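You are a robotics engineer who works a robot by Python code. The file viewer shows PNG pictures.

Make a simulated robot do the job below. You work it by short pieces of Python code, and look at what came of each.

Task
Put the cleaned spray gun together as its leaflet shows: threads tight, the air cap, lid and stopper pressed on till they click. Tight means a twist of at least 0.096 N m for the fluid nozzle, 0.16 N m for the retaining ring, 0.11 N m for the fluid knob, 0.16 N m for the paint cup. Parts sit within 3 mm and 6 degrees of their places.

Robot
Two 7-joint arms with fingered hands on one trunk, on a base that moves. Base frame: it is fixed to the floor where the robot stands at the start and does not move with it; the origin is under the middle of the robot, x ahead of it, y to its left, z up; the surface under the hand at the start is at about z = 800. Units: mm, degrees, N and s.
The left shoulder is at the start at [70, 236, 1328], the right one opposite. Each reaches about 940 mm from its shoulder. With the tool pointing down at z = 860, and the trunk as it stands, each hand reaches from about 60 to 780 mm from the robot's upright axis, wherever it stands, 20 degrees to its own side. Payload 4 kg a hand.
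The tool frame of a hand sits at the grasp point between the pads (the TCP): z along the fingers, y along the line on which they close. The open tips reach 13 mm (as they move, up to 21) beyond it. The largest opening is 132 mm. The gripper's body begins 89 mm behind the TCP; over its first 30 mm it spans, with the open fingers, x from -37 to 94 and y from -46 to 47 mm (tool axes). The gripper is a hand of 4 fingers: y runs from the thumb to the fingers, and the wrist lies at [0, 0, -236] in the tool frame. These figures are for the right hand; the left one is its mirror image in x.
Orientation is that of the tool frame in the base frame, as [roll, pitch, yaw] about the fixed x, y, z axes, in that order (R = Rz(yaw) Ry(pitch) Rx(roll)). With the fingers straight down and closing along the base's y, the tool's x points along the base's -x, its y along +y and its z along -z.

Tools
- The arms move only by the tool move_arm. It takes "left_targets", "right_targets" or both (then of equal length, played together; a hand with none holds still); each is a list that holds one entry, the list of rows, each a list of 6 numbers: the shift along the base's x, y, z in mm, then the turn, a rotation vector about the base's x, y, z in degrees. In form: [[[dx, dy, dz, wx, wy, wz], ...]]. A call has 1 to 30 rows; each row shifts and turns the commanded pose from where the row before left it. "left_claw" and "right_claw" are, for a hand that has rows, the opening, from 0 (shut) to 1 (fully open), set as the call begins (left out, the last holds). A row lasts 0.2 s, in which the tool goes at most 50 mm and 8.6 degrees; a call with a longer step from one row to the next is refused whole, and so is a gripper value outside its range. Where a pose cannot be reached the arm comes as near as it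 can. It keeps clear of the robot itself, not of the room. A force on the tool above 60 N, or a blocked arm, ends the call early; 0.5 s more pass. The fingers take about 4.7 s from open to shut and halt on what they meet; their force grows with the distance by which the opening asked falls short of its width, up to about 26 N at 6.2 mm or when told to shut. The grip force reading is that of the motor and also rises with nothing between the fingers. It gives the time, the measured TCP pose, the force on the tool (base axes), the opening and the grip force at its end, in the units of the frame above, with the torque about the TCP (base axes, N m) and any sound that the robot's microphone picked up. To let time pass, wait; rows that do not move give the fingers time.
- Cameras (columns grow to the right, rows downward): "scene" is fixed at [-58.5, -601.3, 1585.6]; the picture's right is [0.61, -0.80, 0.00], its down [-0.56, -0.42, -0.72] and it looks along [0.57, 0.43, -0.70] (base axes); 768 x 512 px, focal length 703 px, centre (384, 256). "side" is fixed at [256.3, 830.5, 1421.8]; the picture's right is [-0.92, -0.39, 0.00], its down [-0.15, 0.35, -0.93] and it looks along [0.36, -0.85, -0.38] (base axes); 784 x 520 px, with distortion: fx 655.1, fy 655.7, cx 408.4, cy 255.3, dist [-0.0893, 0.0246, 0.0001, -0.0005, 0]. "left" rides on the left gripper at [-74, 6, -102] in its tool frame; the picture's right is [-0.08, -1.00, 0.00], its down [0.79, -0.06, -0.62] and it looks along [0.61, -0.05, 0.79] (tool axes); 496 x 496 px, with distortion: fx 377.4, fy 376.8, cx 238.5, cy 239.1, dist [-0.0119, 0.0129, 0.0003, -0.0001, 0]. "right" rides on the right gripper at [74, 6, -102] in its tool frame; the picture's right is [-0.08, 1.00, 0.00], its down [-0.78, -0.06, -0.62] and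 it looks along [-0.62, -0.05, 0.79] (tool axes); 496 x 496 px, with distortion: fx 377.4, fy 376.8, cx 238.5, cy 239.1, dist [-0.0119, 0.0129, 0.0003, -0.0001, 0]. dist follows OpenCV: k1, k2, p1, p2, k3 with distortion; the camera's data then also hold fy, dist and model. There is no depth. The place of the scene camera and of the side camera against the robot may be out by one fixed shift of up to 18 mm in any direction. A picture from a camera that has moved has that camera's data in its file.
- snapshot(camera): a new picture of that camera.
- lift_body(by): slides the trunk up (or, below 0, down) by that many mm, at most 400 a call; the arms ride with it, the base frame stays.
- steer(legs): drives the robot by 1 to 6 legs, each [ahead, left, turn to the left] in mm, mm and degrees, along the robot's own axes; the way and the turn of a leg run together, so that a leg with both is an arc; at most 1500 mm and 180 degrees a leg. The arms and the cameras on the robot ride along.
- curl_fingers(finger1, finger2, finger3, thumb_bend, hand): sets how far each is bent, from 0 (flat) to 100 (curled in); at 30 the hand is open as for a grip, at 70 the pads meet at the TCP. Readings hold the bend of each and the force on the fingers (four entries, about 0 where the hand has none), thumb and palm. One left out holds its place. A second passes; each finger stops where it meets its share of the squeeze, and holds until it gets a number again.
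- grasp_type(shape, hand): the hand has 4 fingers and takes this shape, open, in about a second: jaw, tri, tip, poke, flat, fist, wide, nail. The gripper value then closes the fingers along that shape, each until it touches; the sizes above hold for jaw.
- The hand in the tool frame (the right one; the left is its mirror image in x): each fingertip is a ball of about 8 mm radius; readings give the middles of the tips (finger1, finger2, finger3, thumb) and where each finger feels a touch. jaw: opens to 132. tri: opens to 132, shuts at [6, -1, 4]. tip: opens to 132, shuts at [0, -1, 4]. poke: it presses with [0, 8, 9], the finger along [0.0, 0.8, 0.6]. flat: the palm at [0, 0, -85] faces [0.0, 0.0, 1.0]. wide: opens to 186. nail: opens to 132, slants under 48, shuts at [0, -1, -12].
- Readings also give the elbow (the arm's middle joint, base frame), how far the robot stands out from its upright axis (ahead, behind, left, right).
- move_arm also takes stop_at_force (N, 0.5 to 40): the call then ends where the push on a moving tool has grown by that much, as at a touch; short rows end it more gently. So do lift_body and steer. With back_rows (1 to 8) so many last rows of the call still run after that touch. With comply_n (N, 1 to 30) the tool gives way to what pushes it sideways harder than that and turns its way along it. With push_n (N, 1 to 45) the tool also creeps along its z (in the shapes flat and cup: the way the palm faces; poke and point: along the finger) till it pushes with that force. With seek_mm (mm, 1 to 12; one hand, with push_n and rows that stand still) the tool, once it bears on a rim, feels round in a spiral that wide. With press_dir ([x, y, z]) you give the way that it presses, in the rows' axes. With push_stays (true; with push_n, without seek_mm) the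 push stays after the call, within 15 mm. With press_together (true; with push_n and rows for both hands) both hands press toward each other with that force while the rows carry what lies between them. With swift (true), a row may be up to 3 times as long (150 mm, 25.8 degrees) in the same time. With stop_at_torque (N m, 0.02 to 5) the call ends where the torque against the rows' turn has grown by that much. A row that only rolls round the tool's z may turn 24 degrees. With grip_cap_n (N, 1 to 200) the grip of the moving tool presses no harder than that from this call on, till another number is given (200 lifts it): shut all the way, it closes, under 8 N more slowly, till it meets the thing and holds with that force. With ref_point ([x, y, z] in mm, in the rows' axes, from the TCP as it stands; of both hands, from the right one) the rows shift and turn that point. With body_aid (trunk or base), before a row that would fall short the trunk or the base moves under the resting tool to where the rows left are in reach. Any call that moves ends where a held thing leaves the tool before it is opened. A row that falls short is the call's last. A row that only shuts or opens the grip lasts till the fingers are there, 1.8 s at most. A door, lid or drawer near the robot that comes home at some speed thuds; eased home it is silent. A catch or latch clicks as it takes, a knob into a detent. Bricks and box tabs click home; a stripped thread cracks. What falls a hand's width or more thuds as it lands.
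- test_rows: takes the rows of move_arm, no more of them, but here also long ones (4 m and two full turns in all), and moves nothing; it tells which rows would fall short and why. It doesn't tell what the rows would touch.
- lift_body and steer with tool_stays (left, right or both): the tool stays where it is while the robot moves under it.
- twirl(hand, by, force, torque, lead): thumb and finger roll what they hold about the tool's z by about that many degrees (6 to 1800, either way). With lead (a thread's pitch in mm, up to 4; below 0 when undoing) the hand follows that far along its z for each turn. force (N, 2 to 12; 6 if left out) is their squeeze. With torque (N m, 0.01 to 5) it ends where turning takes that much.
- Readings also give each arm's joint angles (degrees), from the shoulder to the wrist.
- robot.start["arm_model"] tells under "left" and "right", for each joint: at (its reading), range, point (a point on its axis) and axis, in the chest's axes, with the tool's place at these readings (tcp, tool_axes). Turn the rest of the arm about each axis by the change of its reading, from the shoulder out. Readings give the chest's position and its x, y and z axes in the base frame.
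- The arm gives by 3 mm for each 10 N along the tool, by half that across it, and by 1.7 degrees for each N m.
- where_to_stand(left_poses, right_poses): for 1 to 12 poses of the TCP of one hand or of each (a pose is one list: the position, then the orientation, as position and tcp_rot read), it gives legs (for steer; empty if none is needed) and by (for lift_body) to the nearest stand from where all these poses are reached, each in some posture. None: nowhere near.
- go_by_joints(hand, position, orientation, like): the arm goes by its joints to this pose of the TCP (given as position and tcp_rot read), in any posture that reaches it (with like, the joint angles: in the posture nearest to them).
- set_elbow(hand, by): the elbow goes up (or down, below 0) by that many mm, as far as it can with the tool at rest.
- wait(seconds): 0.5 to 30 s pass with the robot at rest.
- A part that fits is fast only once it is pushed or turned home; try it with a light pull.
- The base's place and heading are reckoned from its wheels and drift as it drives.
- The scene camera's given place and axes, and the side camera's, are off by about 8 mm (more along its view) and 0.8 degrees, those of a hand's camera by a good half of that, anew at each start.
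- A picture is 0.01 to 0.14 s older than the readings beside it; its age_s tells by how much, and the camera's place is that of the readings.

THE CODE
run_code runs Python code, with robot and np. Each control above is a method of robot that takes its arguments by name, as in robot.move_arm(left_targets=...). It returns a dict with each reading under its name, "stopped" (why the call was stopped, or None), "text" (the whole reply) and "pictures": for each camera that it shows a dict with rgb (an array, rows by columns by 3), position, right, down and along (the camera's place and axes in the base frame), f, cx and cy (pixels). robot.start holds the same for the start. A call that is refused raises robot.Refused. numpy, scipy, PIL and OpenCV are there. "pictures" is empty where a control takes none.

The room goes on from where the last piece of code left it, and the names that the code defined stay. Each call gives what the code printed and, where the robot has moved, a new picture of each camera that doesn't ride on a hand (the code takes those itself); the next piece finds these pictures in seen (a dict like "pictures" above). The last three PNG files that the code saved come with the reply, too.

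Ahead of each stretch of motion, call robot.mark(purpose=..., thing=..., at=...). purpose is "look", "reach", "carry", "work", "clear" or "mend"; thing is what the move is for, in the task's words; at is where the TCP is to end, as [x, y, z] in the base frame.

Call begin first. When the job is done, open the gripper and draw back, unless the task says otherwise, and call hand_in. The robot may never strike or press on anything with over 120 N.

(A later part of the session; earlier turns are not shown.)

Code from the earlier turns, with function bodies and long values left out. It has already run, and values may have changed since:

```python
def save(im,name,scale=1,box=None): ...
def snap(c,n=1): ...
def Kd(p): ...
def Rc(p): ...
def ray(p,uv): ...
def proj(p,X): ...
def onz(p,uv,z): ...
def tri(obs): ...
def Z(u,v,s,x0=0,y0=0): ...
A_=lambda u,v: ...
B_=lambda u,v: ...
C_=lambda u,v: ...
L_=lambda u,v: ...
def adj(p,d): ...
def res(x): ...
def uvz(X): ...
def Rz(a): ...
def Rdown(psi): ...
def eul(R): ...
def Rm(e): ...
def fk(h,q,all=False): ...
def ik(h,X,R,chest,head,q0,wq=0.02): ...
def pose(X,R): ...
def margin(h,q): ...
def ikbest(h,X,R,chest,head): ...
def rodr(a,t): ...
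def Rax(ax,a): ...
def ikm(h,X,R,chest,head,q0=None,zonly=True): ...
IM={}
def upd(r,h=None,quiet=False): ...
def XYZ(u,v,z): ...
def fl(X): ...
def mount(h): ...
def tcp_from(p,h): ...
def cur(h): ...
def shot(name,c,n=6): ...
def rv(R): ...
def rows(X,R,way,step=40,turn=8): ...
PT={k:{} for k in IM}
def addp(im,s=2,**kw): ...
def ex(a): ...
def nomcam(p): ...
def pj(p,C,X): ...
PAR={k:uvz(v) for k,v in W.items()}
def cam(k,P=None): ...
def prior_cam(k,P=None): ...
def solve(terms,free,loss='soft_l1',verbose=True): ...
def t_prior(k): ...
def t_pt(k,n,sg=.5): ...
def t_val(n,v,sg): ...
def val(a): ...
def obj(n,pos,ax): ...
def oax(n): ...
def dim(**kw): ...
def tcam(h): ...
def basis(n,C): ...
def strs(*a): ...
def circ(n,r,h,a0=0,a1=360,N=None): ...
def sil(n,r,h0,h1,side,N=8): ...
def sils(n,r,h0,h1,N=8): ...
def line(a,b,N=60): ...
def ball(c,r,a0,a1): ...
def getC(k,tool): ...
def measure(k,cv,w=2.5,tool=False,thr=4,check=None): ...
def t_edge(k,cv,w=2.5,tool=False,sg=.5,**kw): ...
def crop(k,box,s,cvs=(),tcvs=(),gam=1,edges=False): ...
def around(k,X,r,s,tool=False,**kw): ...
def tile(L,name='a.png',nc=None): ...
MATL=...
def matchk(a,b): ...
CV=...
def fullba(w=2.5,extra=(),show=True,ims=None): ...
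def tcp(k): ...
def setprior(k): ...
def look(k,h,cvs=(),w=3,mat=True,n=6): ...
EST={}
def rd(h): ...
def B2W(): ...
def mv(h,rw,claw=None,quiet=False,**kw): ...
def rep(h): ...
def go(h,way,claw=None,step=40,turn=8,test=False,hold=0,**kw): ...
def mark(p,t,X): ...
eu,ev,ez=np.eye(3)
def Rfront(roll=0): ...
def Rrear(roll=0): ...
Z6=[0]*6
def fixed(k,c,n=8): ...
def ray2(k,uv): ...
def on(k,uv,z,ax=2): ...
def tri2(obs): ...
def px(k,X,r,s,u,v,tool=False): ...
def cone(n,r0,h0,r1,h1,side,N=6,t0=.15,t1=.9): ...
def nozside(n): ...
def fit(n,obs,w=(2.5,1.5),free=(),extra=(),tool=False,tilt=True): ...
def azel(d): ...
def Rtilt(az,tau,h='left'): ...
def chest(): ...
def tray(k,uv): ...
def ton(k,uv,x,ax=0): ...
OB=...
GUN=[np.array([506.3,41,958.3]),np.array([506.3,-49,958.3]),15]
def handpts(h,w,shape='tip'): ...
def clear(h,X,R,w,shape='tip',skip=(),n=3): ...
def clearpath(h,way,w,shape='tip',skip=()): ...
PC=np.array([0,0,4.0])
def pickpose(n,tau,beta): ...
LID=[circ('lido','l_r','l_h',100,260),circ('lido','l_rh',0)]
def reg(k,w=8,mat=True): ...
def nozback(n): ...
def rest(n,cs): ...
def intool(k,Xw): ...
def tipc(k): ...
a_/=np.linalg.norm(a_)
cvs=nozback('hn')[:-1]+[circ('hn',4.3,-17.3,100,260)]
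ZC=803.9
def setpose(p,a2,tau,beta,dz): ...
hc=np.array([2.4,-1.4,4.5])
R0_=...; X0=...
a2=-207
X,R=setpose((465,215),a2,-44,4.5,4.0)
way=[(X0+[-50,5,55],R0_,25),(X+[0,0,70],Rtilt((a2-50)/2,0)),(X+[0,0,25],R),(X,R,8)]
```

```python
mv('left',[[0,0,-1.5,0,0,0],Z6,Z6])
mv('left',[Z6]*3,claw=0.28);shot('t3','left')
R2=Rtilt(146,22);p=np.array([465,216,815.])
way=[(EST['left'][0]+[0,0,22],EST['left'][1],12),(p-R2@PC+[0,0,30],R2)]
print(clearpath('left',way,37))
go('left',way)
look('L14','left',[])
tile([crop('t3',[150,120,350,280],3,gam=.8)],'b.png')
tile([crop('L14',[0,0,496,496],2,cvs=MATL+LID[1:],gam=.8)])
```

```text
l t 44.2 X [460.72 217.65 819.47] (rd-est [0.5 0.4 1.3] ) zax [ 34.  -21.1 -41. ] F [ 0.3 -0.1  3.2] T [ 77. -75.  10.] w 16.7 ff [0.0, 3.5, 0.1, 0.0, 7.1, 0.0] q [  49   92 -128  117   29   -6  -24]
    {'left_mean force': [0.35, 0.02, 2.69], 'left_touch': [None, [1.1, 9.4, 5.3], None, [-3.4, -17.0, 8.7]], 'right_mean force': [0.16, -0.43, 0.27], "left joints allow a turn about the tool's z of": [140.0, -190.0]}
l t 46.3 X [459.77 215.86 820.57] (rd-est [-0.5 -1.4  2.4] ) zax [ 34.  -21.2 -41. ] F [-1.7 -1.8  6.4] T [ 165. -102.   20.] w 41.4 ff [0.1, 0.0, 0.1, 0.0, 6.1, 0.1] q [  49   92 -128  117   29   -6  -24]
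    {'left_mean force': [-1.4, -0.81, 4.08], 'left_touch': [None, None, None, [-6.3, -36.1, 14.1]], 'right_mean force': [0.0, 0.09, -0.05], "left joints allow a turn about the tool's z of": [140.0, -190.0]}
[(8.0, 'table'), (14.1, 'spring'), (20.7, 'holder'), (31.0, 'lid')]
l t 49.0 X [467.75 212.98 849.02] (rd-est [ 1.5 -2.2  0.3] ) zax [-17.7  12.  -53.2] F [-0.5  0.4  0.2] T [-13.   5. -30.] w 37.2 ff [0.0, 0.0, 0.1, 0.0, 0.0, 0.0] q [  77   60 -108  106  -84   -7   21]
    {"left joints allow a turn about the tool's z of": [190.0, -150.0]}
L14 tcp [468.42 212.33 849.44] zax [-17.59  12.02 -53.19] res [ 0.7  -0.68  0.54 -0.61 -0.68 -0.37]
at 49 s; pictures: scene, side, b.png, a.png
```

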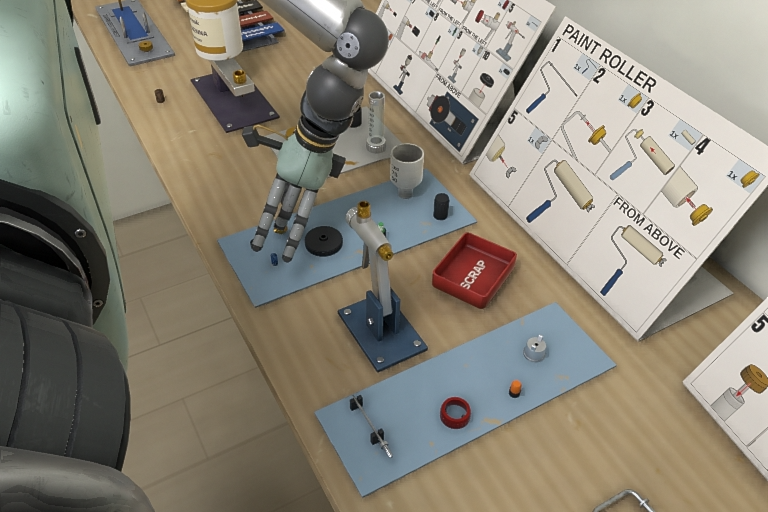

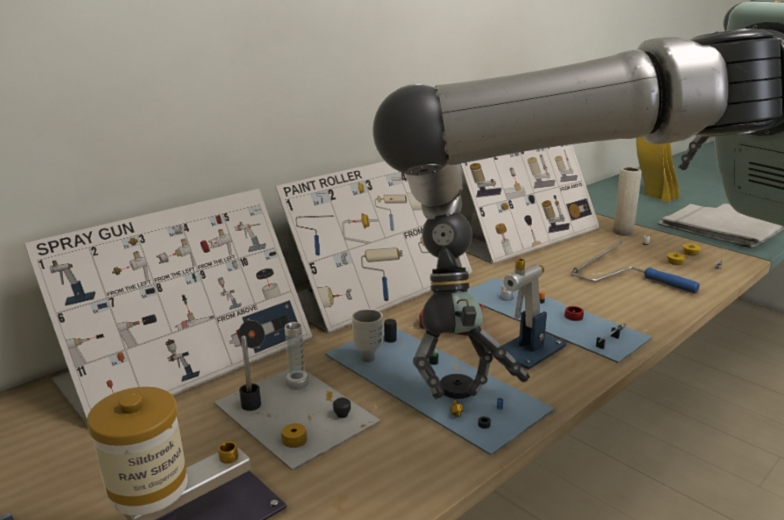

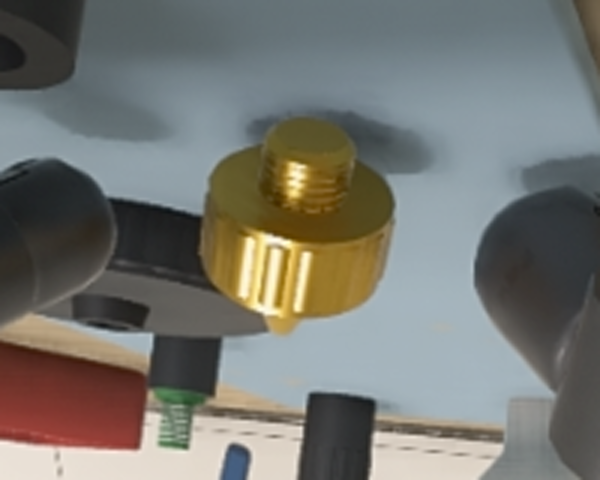

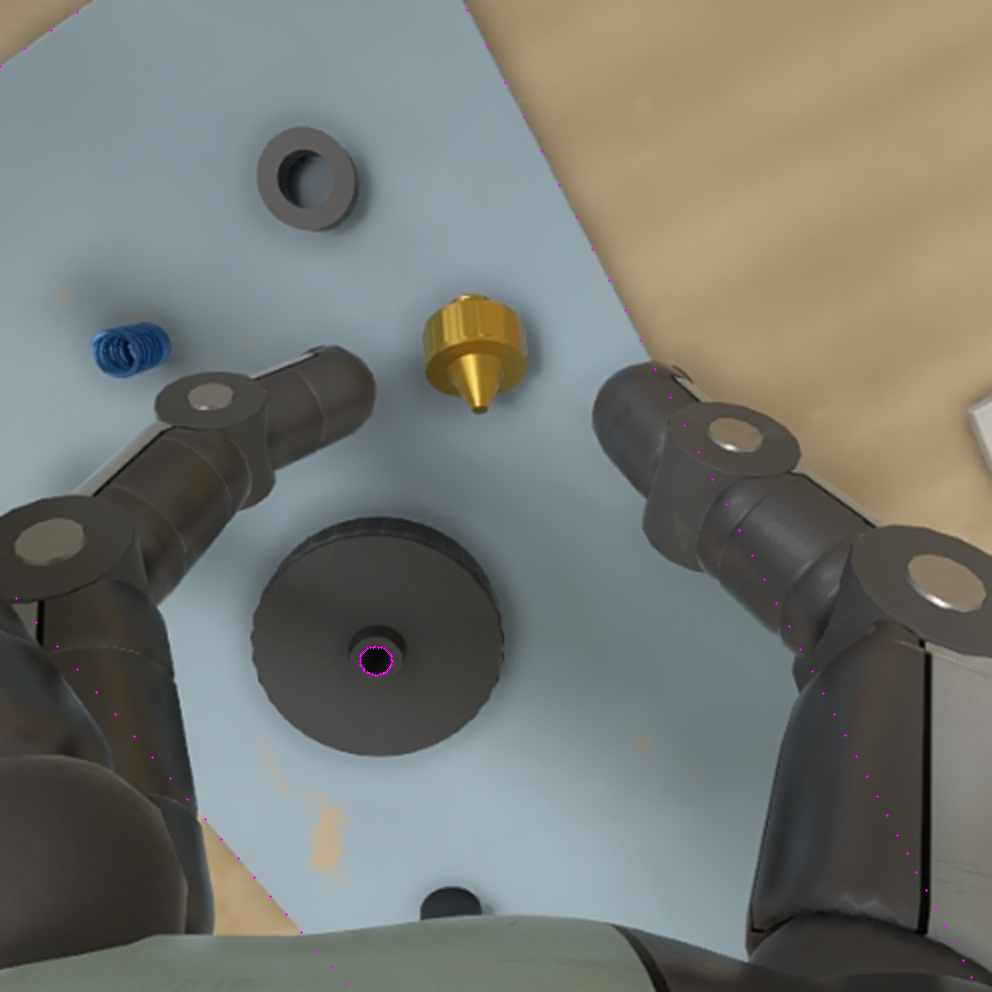

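```python
obj('hold',[415.6,204.3,812.3],[0,0,1]);dim(h_ro=9.3,h_ri=5.4)
HOLD=[circ('hold','h_ro',0,95,265),circ('hold','h_ri',0)]
fit('hold',[('L14',HOLD),('L8',HOLD)],w=(4,2),free=['h_ro','h_ri'],tilt=False)
CV['L14']=HOLD+LID;CV['L8']+=HOLD;CV['L13']=HOLD+sils('hold','h_ro',-1,-8,5);reg('L13')
fullba(1.5,show=False);print(PAR['he_left'],PAR['mat1a'],PAR['gun'],PAR['hold'],val('h_ro'),val('h_ri'))
for k,t in(('L10',[5.5,-27,13.9]),('L11',[5.6,-25.8,14.7])): print(k,tcp(k)[0]+tcp(k)[1]@t)
setprior('t3');CV['t3']=CV['L13'];reg('t3');print(tcp('t3')[0]+tcp('t3')[1]@[-6.3,-36.1,14.1])
fixed('S3','side')
s_=Rz(148)@np.array([np.cos(.66),0,-np.sin(.66)]);obj('nz4',on('L14',Z(475,345,2),815)-5*s_,-s_)
def nozfront(n): return sils(n,'n_r',-1.5,-8.5,6)+[circ(n,'n_r','n_hb',35,75),circ(n,'n_r','n_hb',-75,-35),circ(n,'n_r',0,100,150),circ(n,'n_r',0,210,260),circ(n,'n_rt','n_ht',120,240,5),circ(n,'n_rc',0,-60,60)]
fit('nz4',[('L14',nozfront('nz4')),('t3',nozback('nz4')[:-1])],w=(4,3,2,1.5))
print(azel(-oax('nz4')),PAR['nz4']-5*oax('nz4'));EST['left']=tcp('L14')
tile([around('L14',PAR['nz4'],45,6,cvs=nozfront('nz4')),around('t3',PAR['nz4']-5*oax('nz4'),45,6,cvs=nozback('nz4')),around('L13',PAR['hold'],54,5,cvs=CV['L13'],gam=.7)])
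```

```text
hold [415.61 204.12 812.55] +- [0.03 0.03 0.14] ax [ 0.   0.  57.3] None {'h_ro': 9.57, 'h_ri': 5.51} rms 0.49 94
L13 tcp [459.25 216.84 820.27] zax [ 33.77 -21.17 -41.17] res [-1.37 -0.58  0.86  0.75  0.62 -0.09]
it 3 rms 0.25 3050
[ 3.91  1.36 -4.37  0.36  0.06 -0.03] [365.45 248.66 803.32] [505.88  40.47 959.89] [415.74 204.1  812.67] 9.587853257258963 5.521392041954642
L10 [582.13 183.97 804.07]
L11 [586.14 184.13 803.79]
t3 tcp [459.03 215.27 820.31] zax [ 33.95 -21.22 -40.99] res [-0.98 -0.82 -0.1   0.41  0.58 -0.2 ]
[479.77 243.77 803.02]
nz4 [465.24 214.21 818.23] +- [0.05 0.05 0.06] ax [ 37.29 -19.32  38.98] [0.36 0.44] {} rms 1.03 90
(np.float64(152.60665226207328), np.float64(-42.86031464628933)) [461.99 215.9  814.83]
at 49 s; pictures: a.png
```

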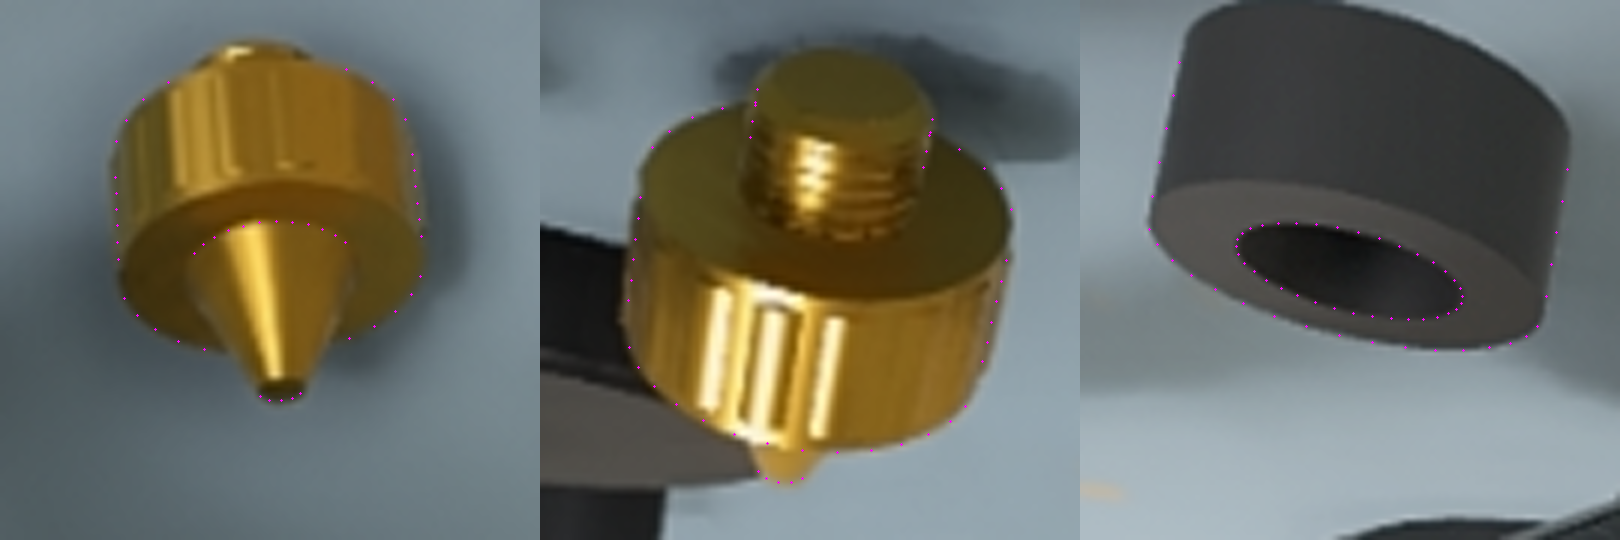

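```python
dim(n_r=10.85);ZM=803.4
for k in OB: OB[k]=[(u,v,r,z0,z1+1.5) for u,v,r,z0,z1 in OB[k]]
GUN[0][2]=GUN[1][2]=959.9
X,R=pickpose('nz4',20,0);X=X+oax('nz4')*1.0+[0,0,0.6]
way=[(X+[0,0,14],R,14),(X,R,5)];print(clearpath('left',way,34));go('left',way,test=True)
mark('mend','fluid nozzle',X)
go('left',way,claw=0.25,hold=2)
look('L15','left',HOLD+LID);print(X)
print('centre in tool',intool('L15',PAR['nz4']-5*oax('nz4')),tcp('L15')[1].T@oax('nz4'),IM['L15']['tips'])
tile([crop('L15',[120,120,360,280],4,cvs=nozfront('nz4'),tcvs=tipc('L15'),gam=.7)])
```

```text
[(3.7, 'table'), (13.7, 'spring'), (19.8, 'holder'), (27.3, 'lid')]
5 every row is in reach
left fingertips at the last pose, as now bent (base frame): [[420.0, -38.0, 838.0], [488.0, -3.0, 814.0], [446.0, -73.0, 823.0], [532.0, 32.0, 815.0]]
l t 50.7 X [462.37 216.31 820.24] (rd-est [-1.5  1.4  0.4] ) zax [-17.6   9.2 -53.8] F [-0.8 -0.4  2.9] T [ 77. -75.  10.] w 34.6 ff [0.0, 0.0, 0.0, 0.0, 3.0, 0.1] q [  77   60 -114  103  -76   -6   25]
    {'left_mean force': [0.07, 0.03, 1.54], 'left_touch': [None, None, None, [6.3, -29.7, 14.2]], 'right_mean force': [-0.18, -0.36, -0.04], "left joints allow a turn about the tool's z of": [200.0, -150.0]}
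L15 tcp [462.19 216.93 819.  ] zax [-17.52   9.31 -53.76] res [-0.04  0.6  -1.7   0.73  0.63  0.04]
[463.85 214.93 819.87]
centre in tool [1.72 1.03 3.8 ] [ 0.45 -0.   -0.89] [[-23.7  95.1  -5.6]
 [  0.4  23.9   5.9]
 [ 23.  101.5  -9.8]
 [ -0.2 -25.8   3.3]]
at 51 s; pictures: scene, side, a.png
```

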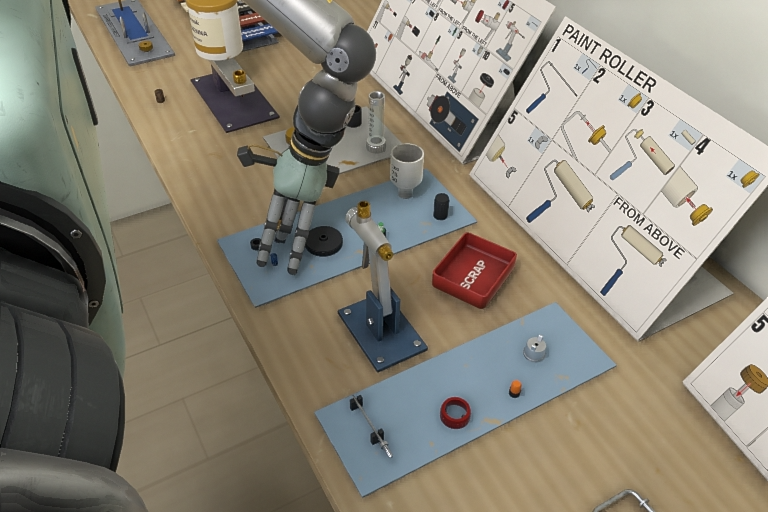

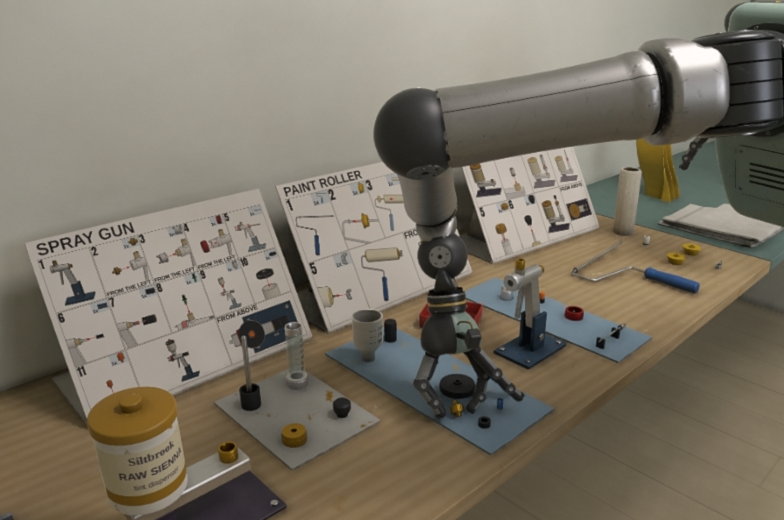

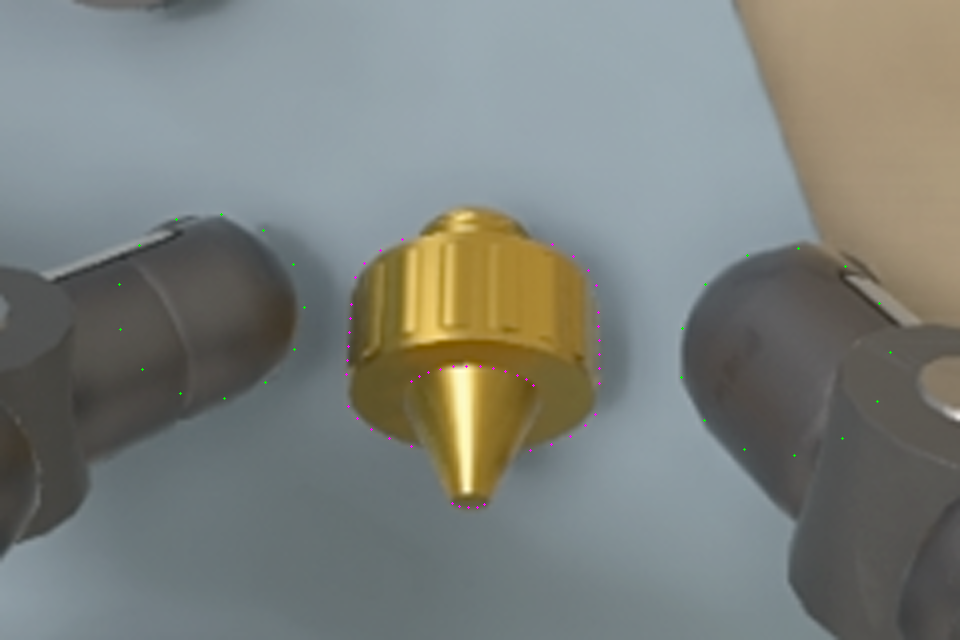

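```python
dim(n_r=10.65)
X,R=EST['left'];X=X+R@[2.0,1.8,-1.4]
go('left',[(X,R)],hold=1)
look('L16','left',HOLD+LID);c=intool('L16',PAR['nz4']-5*oax('nz4'));print(c)
if abs((c-[0,0,4.5])@[.89,0,.45])<.9:
    mv('left',[Z6]*8,claw=0,grip_cap_n=4)
    mv('left',[[0,0,5,0,0,0]]*3)
    shot('t4','left');obj('hn',c+5*np.array([.45,0,-.89]),[.45,0,-.893])
    cvs=nozfront('hn')[2:]
    fit('hn',[('t4',cvs)],w=(4,3,2,1.5),tool=True);hc=PAR['hn']-5*oax('hn');print(hc)
    tile([crop('t4',[180,150,310,270],5,gam=.7,tcvs=cvs)])
```

```text
l t 51.4 X [462.51 215.16 819.72] (rd-est [-0.9  0.9  0.1] ) zax [-17.6   9.3 -53.7] F [-0.9  0.6  1.8] T [103. -10.  60.] w 33.5 ff [0.1, 0.0, 0.0, 0.1, 2.1, 0.1] q [  77   60 -114  103  -76   -6   25]
    {'left_touch': [None, None, None, [6.3, -30.1, 15.0]], "left joints allow a turn about the tool's z of": [200.0, -150.0]}
L16 tcp [462.56 215.09 819.65] zax [-17.52   9.38 -53.74] res [ 0.17 -0.23 -0.06  0.27  0.28  0.27]
[ 0.85 -0.43  4.83]
at 51 s; pictures: scene, side
```

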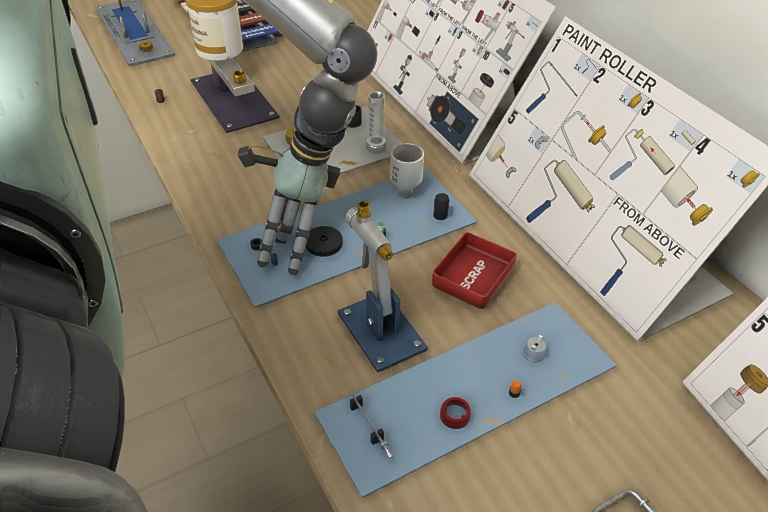

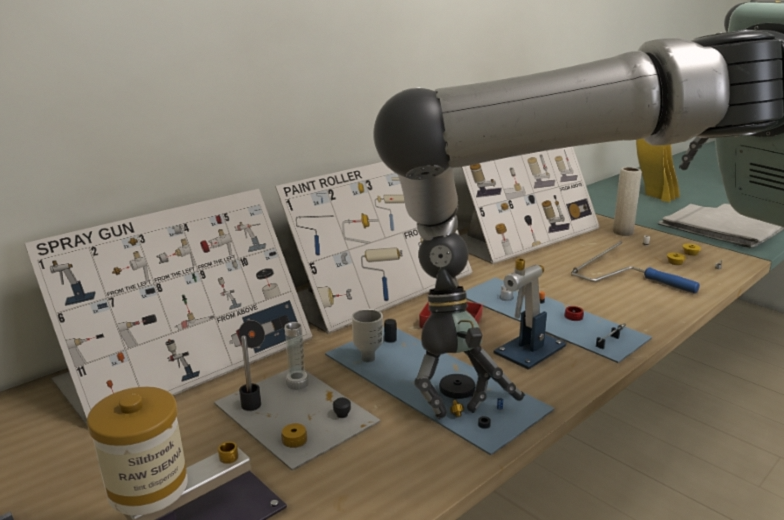

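```python
mv('left',[[0,0,.5,0,0,0]]+[Z6]*7,claw=0,grip_cap_n=4)
mv('left',[[0,0,6,0,0,0]]*3)
look('t4','left',HOLD+LID);obj('hn',np.array([0.2,-1,5])+5*np.array([.45,0,-.89]),[.45,0,-.893])
cvs=nozfront('hn')[2:]
fit('hn',[('t4',cvs)],w=(4,3,2,1.5),tool=True);hc=PAR['hn']-5*oax('hn');print(hc)
tile([crop('t4',[180,150,310,270],5,gam=.7,tcvs=cvs)])
```

```text
l t 54.2 X [463.6  213.72 819.72] (rd-est [ 1.  -1.4 -0.4] ) zax [-17.5   9.2 -53.8] F [-0.   0.5  1.5] T [ -1. -22.  40.] w 17.0 ff [0.1, 2.8, 0.0, 0.1, 3.9, 0.0] q [  77   60 -114  103  -76   -6   25]
    {'left_mean force': [0.91, 0.34, 1.15], 'left_touch': [None, [-0.1, 9.1, 5.0], None, [1.4, -14.3, 7.6]], 'right_mean force': [0.05, -0.29, -0.03], "left joints allow a turn about the tool's z of": [200.0, -150.0]}
l t 55.2 X [462.56 213.91 837.67] (rd-est [-0.  -1.2 -0.5] ) zax [-17.5   9.2 -53.8] F [-0.1 -0.4  0.1] T [-27. -12.  10.] w 16.5 ff [0.0, 3.0, 0.0, 0.0, 3.0, 0.0] q [  82   61 -117  106  -76   -4   27]
    {'left_touch': [None, [-0.2, 9.6, 5.2], None, [-0.1, -10.7, 3.7]], "left joints allow a turn about the tool's z of": [200.0, -140.0]}
t4 tcp [462.92 213.3  837.84] zax [-17.5    9.18 -53.78] res [ 0.5  -0.8   0.23 -0.15 -0.05 -0.13]
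hn [ 3.06 -0.77  2.53] +- [0.29 0.08 0.44] ax [ 25.88   1.38 -51.1 ] [0.58 0.52] {} rms 0.61 37
[ 0.8  -0.89  6.99]
at 55 s; pictures: scene, side, a.png
```

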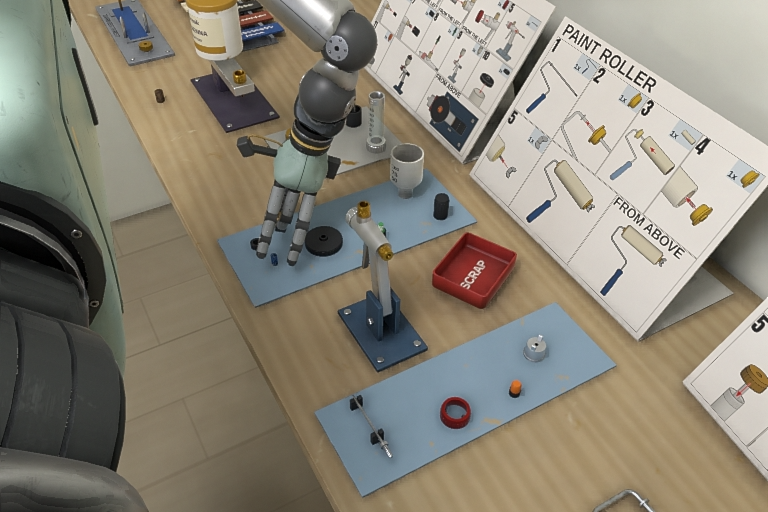

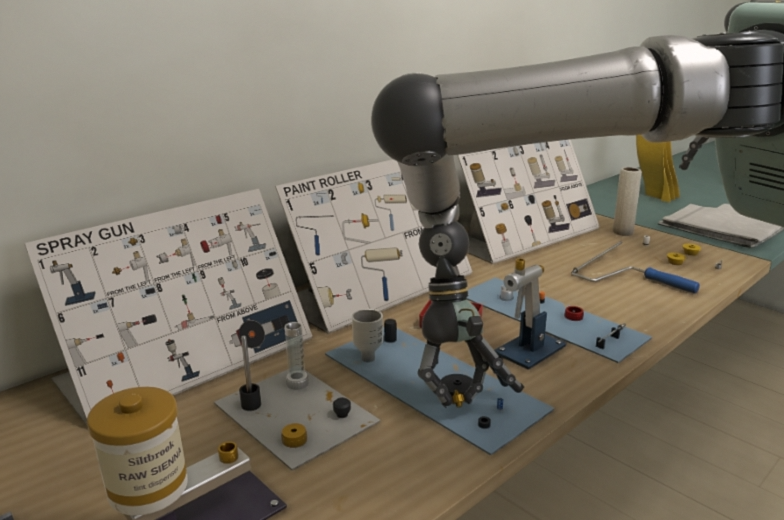

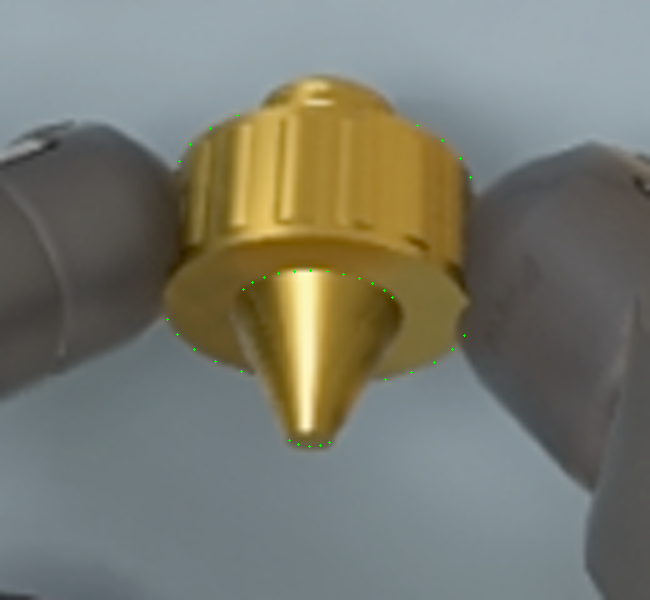

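```python
dim(n_r=10.5);hc=np.array([-0.3,-0.8,5.3]);PAR['hn']=hc+5*oax('hn')
def align(R,a_tool,a_world):
    a=R@a_tool;c=np.cross(a,a_world);return ex(c/np.linalg.norm(c)*np.degrees(np.arctan2(np.linalg.norm(c),a@a_world)))@R
R=align(Rtilt(145,-27),oax('hn'),ez);X=PAR['hold']+[0,0,5+7.2+3.5]-R@hc
print(clearpath('left',[(X,R),(X-[0,0,10.5],R)],22,skip=['holder']))
mark('mend','fluid nozzle',X-[0,0,10])
go('left',[(X+[0,0,6],R),(X,R,4)],hold=1)
look('L17','left',HOLD[:0]+[circ('hold','h_ri',0,-80,80),circ('hold','h_ro',0,-70,70)]+sils('hold','h_ro',-1,-8,5)+[circ('hold','h_ro',-9.3,-70,70)])
Xc,Rc2=tcp('L17');print('stem end - holder',Xc+Rc2@(hc-12.2*oax('hn'))-PAR['hold'])
tile([crop('L17',[170,100,320,270],5,gam=.7,tcvs=cvs,cvs=CV['L17'])])
```

```text
[(6.3, 'table'), (20.5, 'spring'), (36.8, 'lid'), (101.6, 'gun')]
l t 57.4 X [412.62 205.34 833.23] (rd-est [-1.   0.6 -0. ] ) zax [ 20.3 -16.  -51.2] F [-0.6  0.6 -0.6] T [-21.  23. -20.] w 15.8 ff [0.0, 3.1, 0.1, 0.0, 3.0, 0.0] q [  65  101 -127  128   -6  -17  -27]
    {'left_touch': [None, [0.7, 9.9, 6.2], None, [-0.2, -11.4, 4.0]], "left joints allow a turn about the tool's z of": [140.0, -200.0]}
L17 tcp [412.61 205.71 832.77] zax [ 20.28 -16.01 -51.14] res [-0.18  0.51 -0.88 -0.34 -0.58  0.31]
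stem end - holder [-1.04  0.93  3.02]
at 57 s; pictures: scene, side, a.png
```

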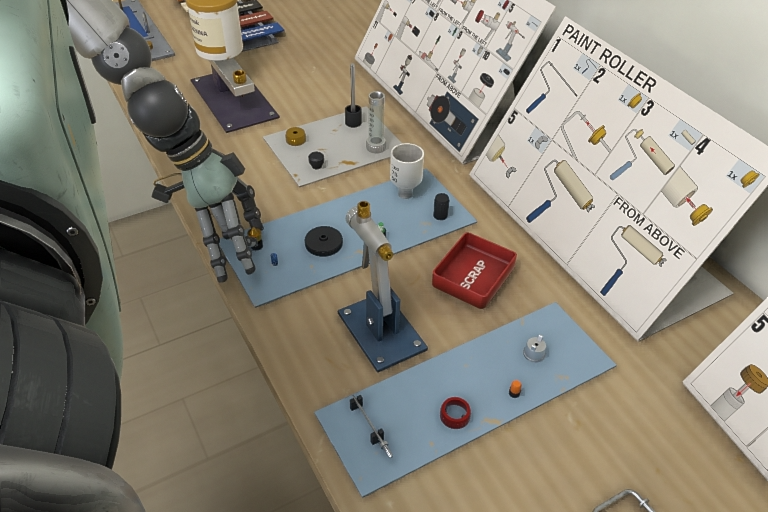

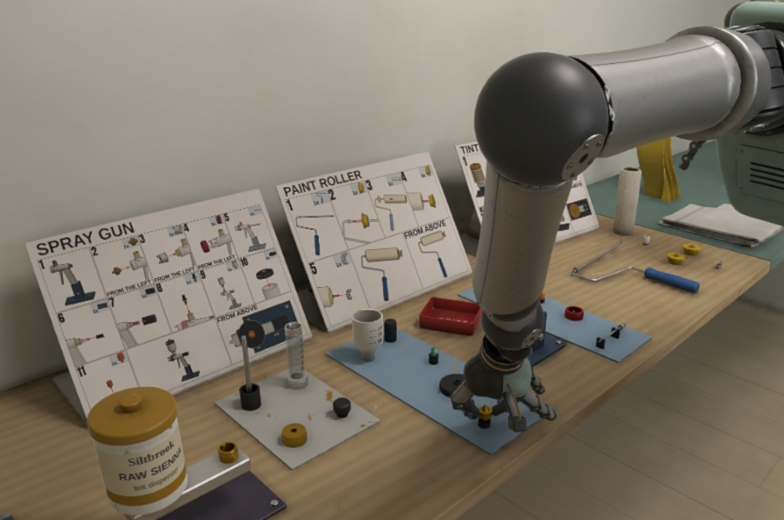

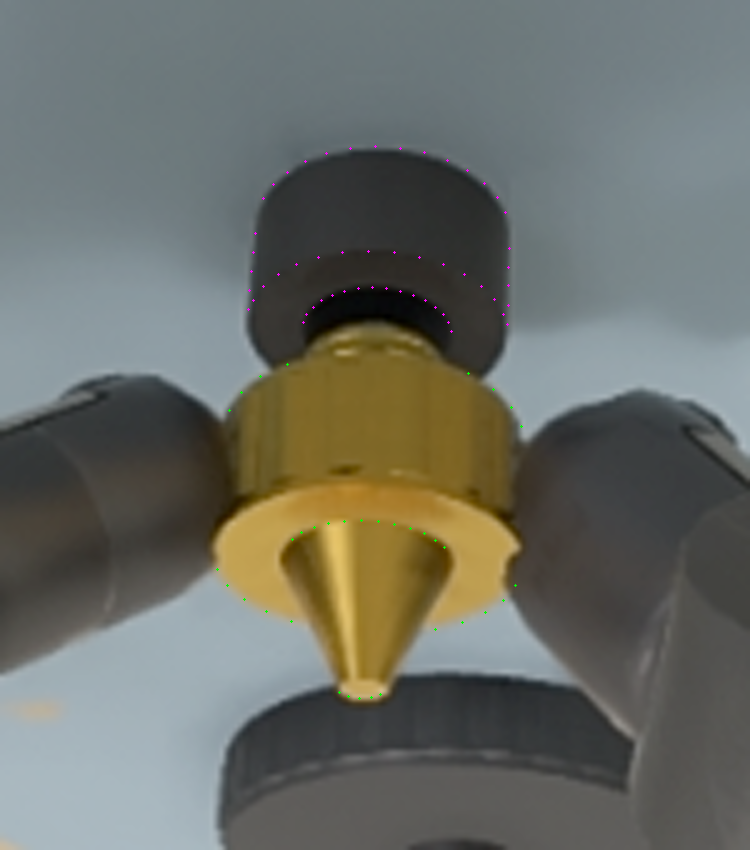

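```python
PT.pop('t4');PT.pop('L15');PT.pop('L16')
mv('left',[[1.0,-.9,-.5,0,0,0]]+[[0,0,-1.85,0,0,0]]*5+[Z6]*2,stop_at_force=3)
look('t5','left',sils('hold','h_ro',-4,-8,5)+[circ('hold','h_ro',-9.3,-70,70)]);PT.pop('t5')
Xc,Rc2=tcp('t5');print('stem end - holder',Xc+Rc2@(hc-12.2*oax('hn'))-PAR['hold'])
tile([crop('t5',[170,120,320,270],4,gam=.7,tcvs=cvs,cvs=CV['t5'])])
```

```text
l t 59.1 X [414.26 204.66 823.58] (rd-est [ 0.7 -0.2  0.6] ) zax [ 20.3 -16.  -51.1] F [ 0.4 -0.6 -0.2] T [-3. 31.  0.] w 15.9 ff [0.0, 3.1, 0.1, 0.0, 3.2, 0.1] q [  60   98 -124  127   -3  -17  -27]
    {'left_mean force': [-0.05, -0.13, -0.26], 'left_touch': [None, [-0.2, 10.2, 5.1], None, [0.4, -10.9, 4.0]], 'right_mean force': [0.14, -0.06, -0.2], "left joints allow a turn about the tool's z of": [140.0, -200.0]}
t5 tcp [414.96 204.47 822.75] zax [ 20.36 -15.96 -51.13] res [ 0.9  -0.64 -0.96  0.22  0.64  1.2 ]
stem end - holder [ 1.32 -0.31 -7.  ]
at 59 s; pictures: scene, side, a.png
```

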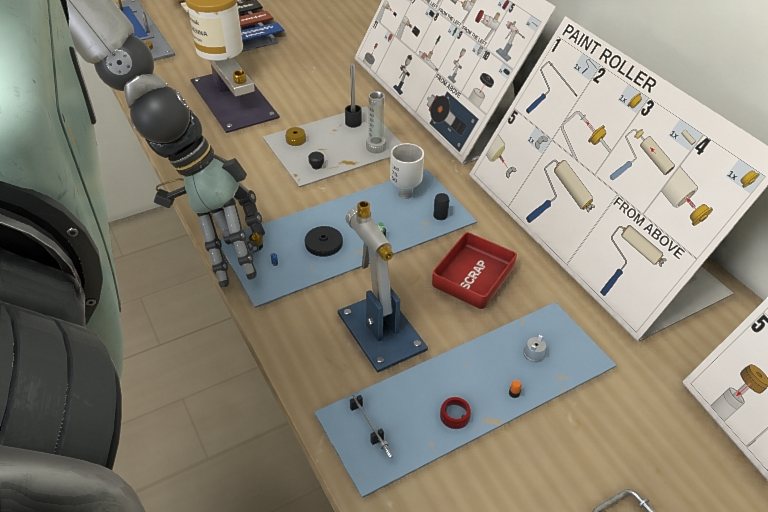

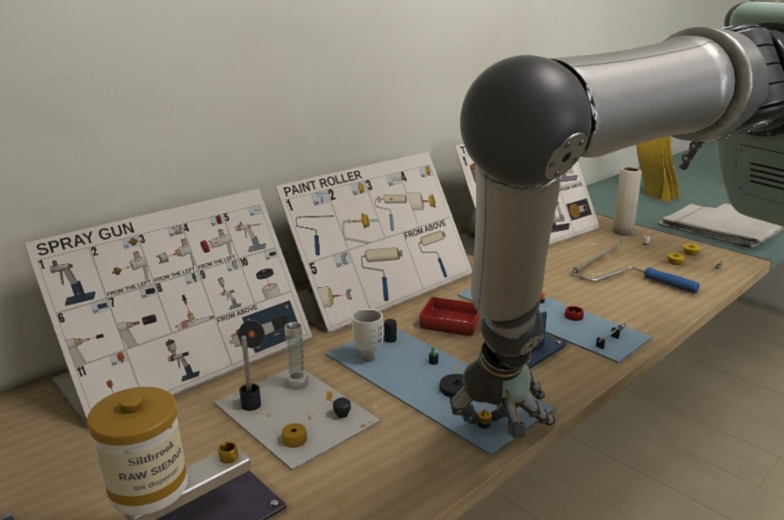

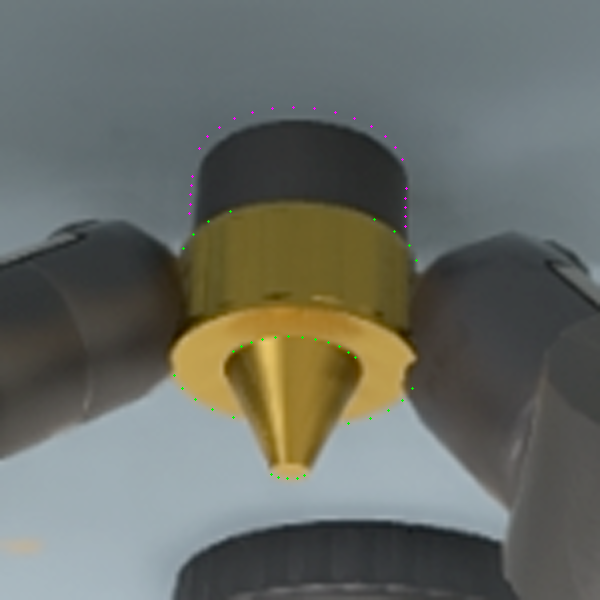

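```python
def setcam(k,X,R):
    p=IM[k];p['nom']=nomcam(p);t,M=tcam(p['cam']);PAR['c_'+k]=np.r_[X+R@t-p['nom'][0],rv(R@M@p['nom'][1].T)]
def look(k,h,cvs=(),w=5,mat=True,n=6,near=False,keep=False):
    shot(k,h,n);setprior(k);CV[k]=list(cvs)
    if keep: PT[k]={}
    if near:
        X,R=tcp(k);setcam(k,(X+2*EST[h][0])/3,R);w=min(w,3)
    reg(k,w,mat);return k
X,R=tcp('L17');EST['left']=(X+[1,-.9,-9.75],R)
mv('left',[Z6]*3,claw=0.26)
R=Rdown(150);X=PAR['hold']+[0,0,5.3+4.5]+R@[0,.8,0]
go('left',[(X,R)],hold=2)
look('L18','left',LID[1:]+[circ('hold','h_ro',-9.3,-60,60)])
PAR['noz_a']=PAR['noz'].copy()
obj('nz5',PAR['hold']+[0,0,10.1],[0,0,1])
def noztop(n): return [circ(n,'n_r',0,115,245),circ(n,'n_rc',0,-110,110),circ(n,'n_rt','n_ht',90,270,8),circ(n,'n_r','n_hb',-50,50)]
fit('nz5',[('L18',noztop('nz5'))],w=(4,3,1.5),tilt=False,extra=[(lambda:(PAR['nz5'][2:]-PAR['hold'][2]-10.15)/.15,['nz5'],0)])
print(X,intool('L18',PAR['nz5']),PAR['noz'])
tile([crop('L18',[140,120,350,270],4,gam=.7,cvs=CV['L18']+noztop('nz5'),tcvs=tipc('L18'))])
```

```text
l t 60.9 X [414.24 204.72 823.6 ] (rd-est [ 0.6 -0.1  0.6] ) zax [ 20.3 -16.  -51.1] F [0.3 0.  0. ] T [-12.  27. -30.] w 32.2 ff [0.0, 0.0, 0.1, 0.0, 0.0, 0.0] q [  60   98 -124  127   -3  -17  -27]
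    {'left_mean force': [0.05, 0.14, 0.06], 'right_mean force': [0.0, -0.04, 0.16], "left joints allow a turn about the tool's z of": [140.0, -200.0]}
l t 62.5 X [416.63 204.25 822.07] (rd-est [ 1.3  0.8 -0.4] ) zax [  0.1  -0.  -57.3] F [ 0.4 -0.2 -0.2] T [ 21. -23. -30.] w 32.2 ff [0.0, 0.1, 0.1, 0.0, 0.0, 0.0] q [  68   81 -110  125  -55  -26   15]
    {'left_mean force': [-0.38, 0.04, 0.33], 'right_mean force': [-0.1, 0.08, -0.32], "left joints allow a turn about the tool's z of": [180.0, -150.0]}
L18 tcp [415.25 204.03 821.84] zax [  0.16  -0.08 -57.3 ] res [-1.97 -0.36 -0.32 -0.1   0.1   0.45]
nz5 [415.42 204.19 822.83] +- [0.09 0.05 0.14] ax [ 0.   0.  57.3] None {} rms 0.34 52
[415.34 203.4  822.47] [ 0.07 -0.22 -0.99] [415.53 204.15 823.35]
at 63 s; pictures: scene, side, a.png
```

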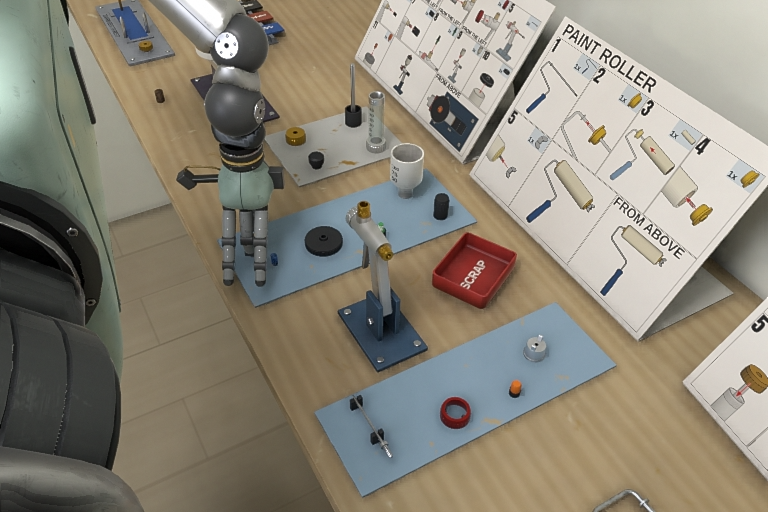

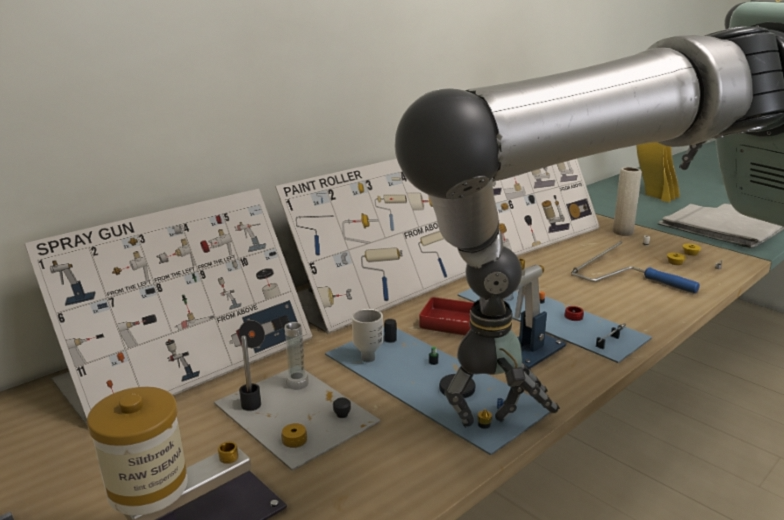

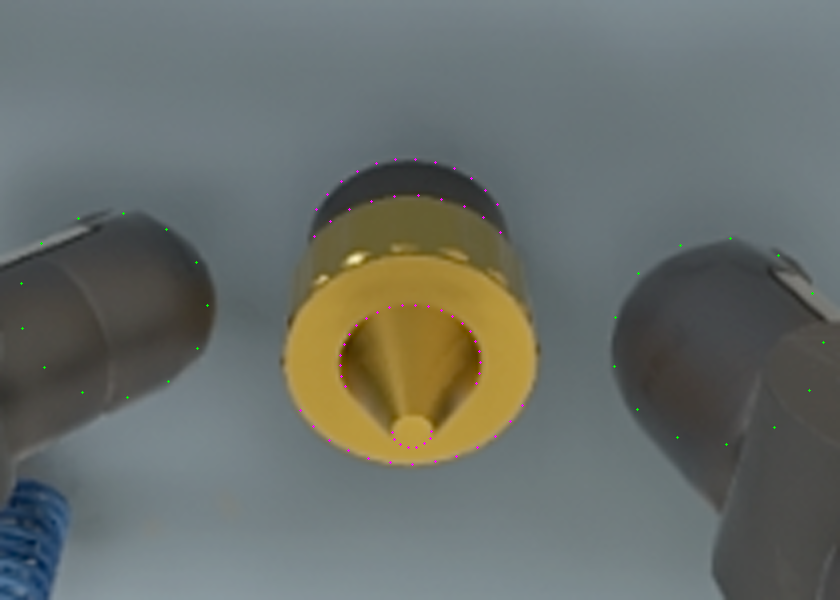

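```python
mv('left',[[0,0,1.2,0,0,0]]+[Z6]*8,claw=0,grip_cap_n=5)
shot('t6','left')
G=PAR['gun'].copy();mark('carry','fluid nozzle',G+[0,17,0])
r=mv('left',[[0,0,3,0,0,0]]*3+[[0,0,6,0,0,0]])
shot('t7','left')
obj('hn',[0.07,-.8,.2],[0,0,-1])
fit('hn',[('t7',noztop('hn'))],w=(4,3,1.5),tool=True,extra=[(lambda:(PAR['hn'][2:]-.1)/.3,['hn'],0)])
tile([crop(k,[180,140,310,260],4,gam=.7,tcvs=noztop('hn')) for k in('t6','t7')])
way=[(EST['left'][0]+[0,0,25],EST['left'][1]),([490,130,957],Rfront(0)),(G+[0,50,0],Rfront(0))]
print(clearpath('left',way,22));go('left',way,test=True)
```

```text
l t 64.8 X [415.26 203.55 823.6 ] (rd-est [ 0.  -0.5  0.6] ) zax [  0.   -0.  -57.3] F [ 0.3 -0.2 -0.2] T [9. 4. 0.] w 16.4 ff [0.0, 4.7, 0.0, 0.1, 4.7, 0.0] q [  68   81 -110  126  -56  -26   16]
    {'left_mean force': [0.06, 0.17, 0.0], 'left_touch': [None, [-0.2, 10.0, 5.2], None, [0.0, -10.8, 3.9]], 'right_mean force': [0.07, 0.01, -0.04], "left joints allow a turn about the tool's z of": [180.0, -150.0]}
l t 66.1 X [415.46 202.91 837.75] (rd-est [ 0.2 -1.1 -0.3] ) zax [  0.1  -0.1 -57.3] F [ 0.2  0.8 -0.5] T [-36.   6.  10.] w 16.4 ff [0.1, 4.6, 0.1, 0.0, 4.6, 0.0] q [  70   83 -109  128  -58  -25   17]
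    {'left_touch': [None, [0.4, 10.1, 5.1], None, [0.1, -10.8, 3.7]], "left joints allow a turn about the tool's z of": [190.0, -150.0]}
hn [-0.6  -0.38 -0.14] +- [0.14 0.04 0.22] ax [ -0.77   1.4  -57.28] [0.51 0.59] {} rms 0.54 53
[(20.7, 'holder'), (26.7, 'spring'), (27.9, 'table'), (36.6, 'gun')]
21 every row is in reach
left fingertips at the last pose, as now bent (base frame): [[574.0, -156.0, 983.0], [512.0, -133.0, 960.0], [574.0, -156.0, 937.0], [482.0, -117.0, 960.0]]
at 66 s; pictures: scene, side, a.png
```

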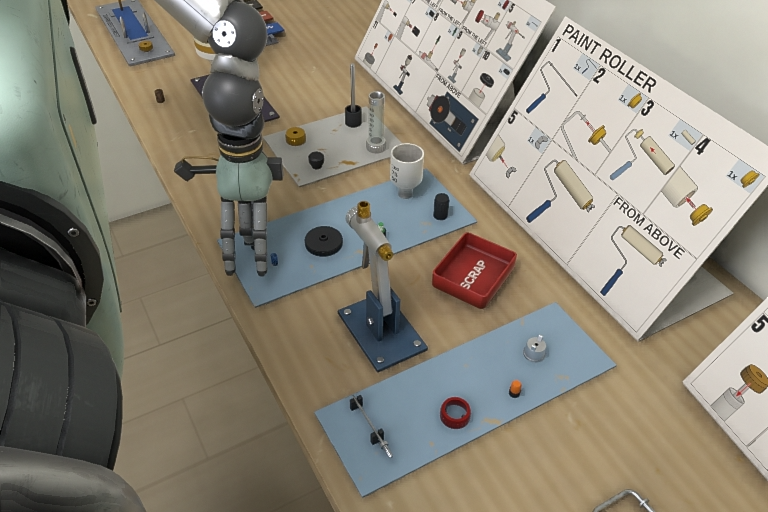

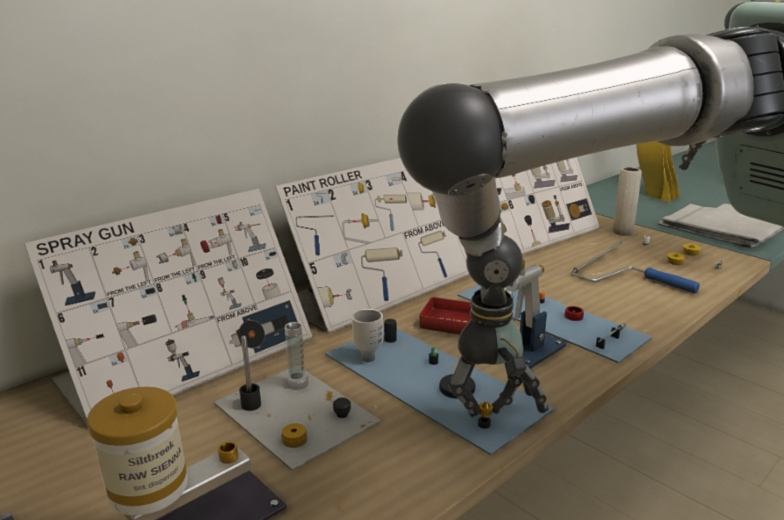

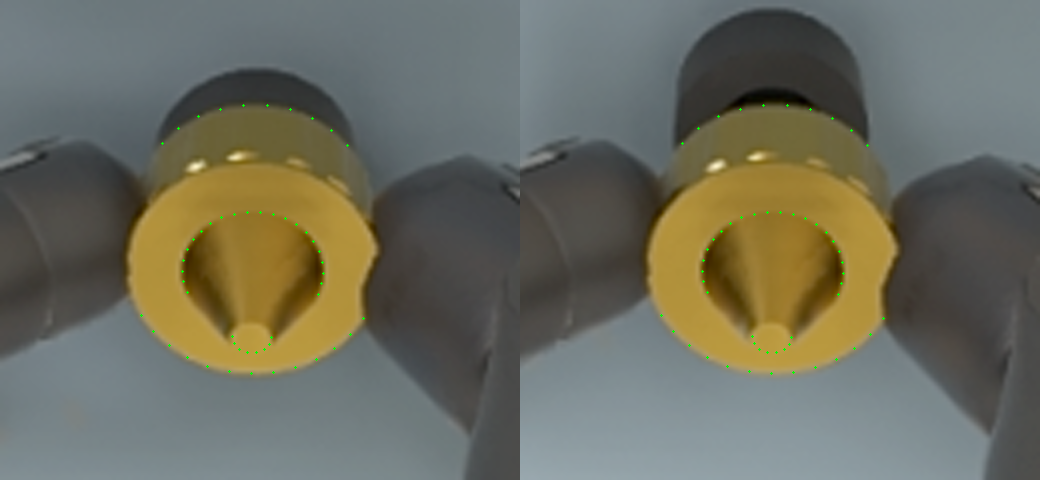

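```python
go('left',way,hold=1)
GF=[circ('gun','g_ri',0),circ('gun','g_ro',0,90,270)]+sils('gun','g_ro',1,9,4)
INL=[circ('inl','i_ri',0),circ('inl','i_ro',0,90,270)]
look('L19','left',GF+INL,w=7,keep=True)
tile([crop('L19',[0,0,496,496],2,cvs=MATL+CV['L19'],tcvs=noztop('hn'),gam=.9)])
```

```text
l t 70.9 X [505.85  89.5  960.73] (rd-est [-0.  -1.   0.8] ) zax [  0.  -57.3  -0.1] F [0.5 0.2 0.4] T [-40.  15.  10.] w 16.1 ff [0.0, 4.9, 0.0, 0.0, 4.9, 0.0] q [  1  72 -39  91 -24  69 116]
    {'left_touch': [None, [0.3, 9.3, 5.4], None, [0.4, -10.7, 3.7]], "left joints allow a turn about the tool's z of": [350.0, -90.0]}
L19 tcp [505.97  89.49 960.82] zax [  0.11 -57.3   -0.31] res [ 0.23 -0.22  0.44  0.99  0.4   0.07]
at 71 s; pictures: scene, side, a.png
```

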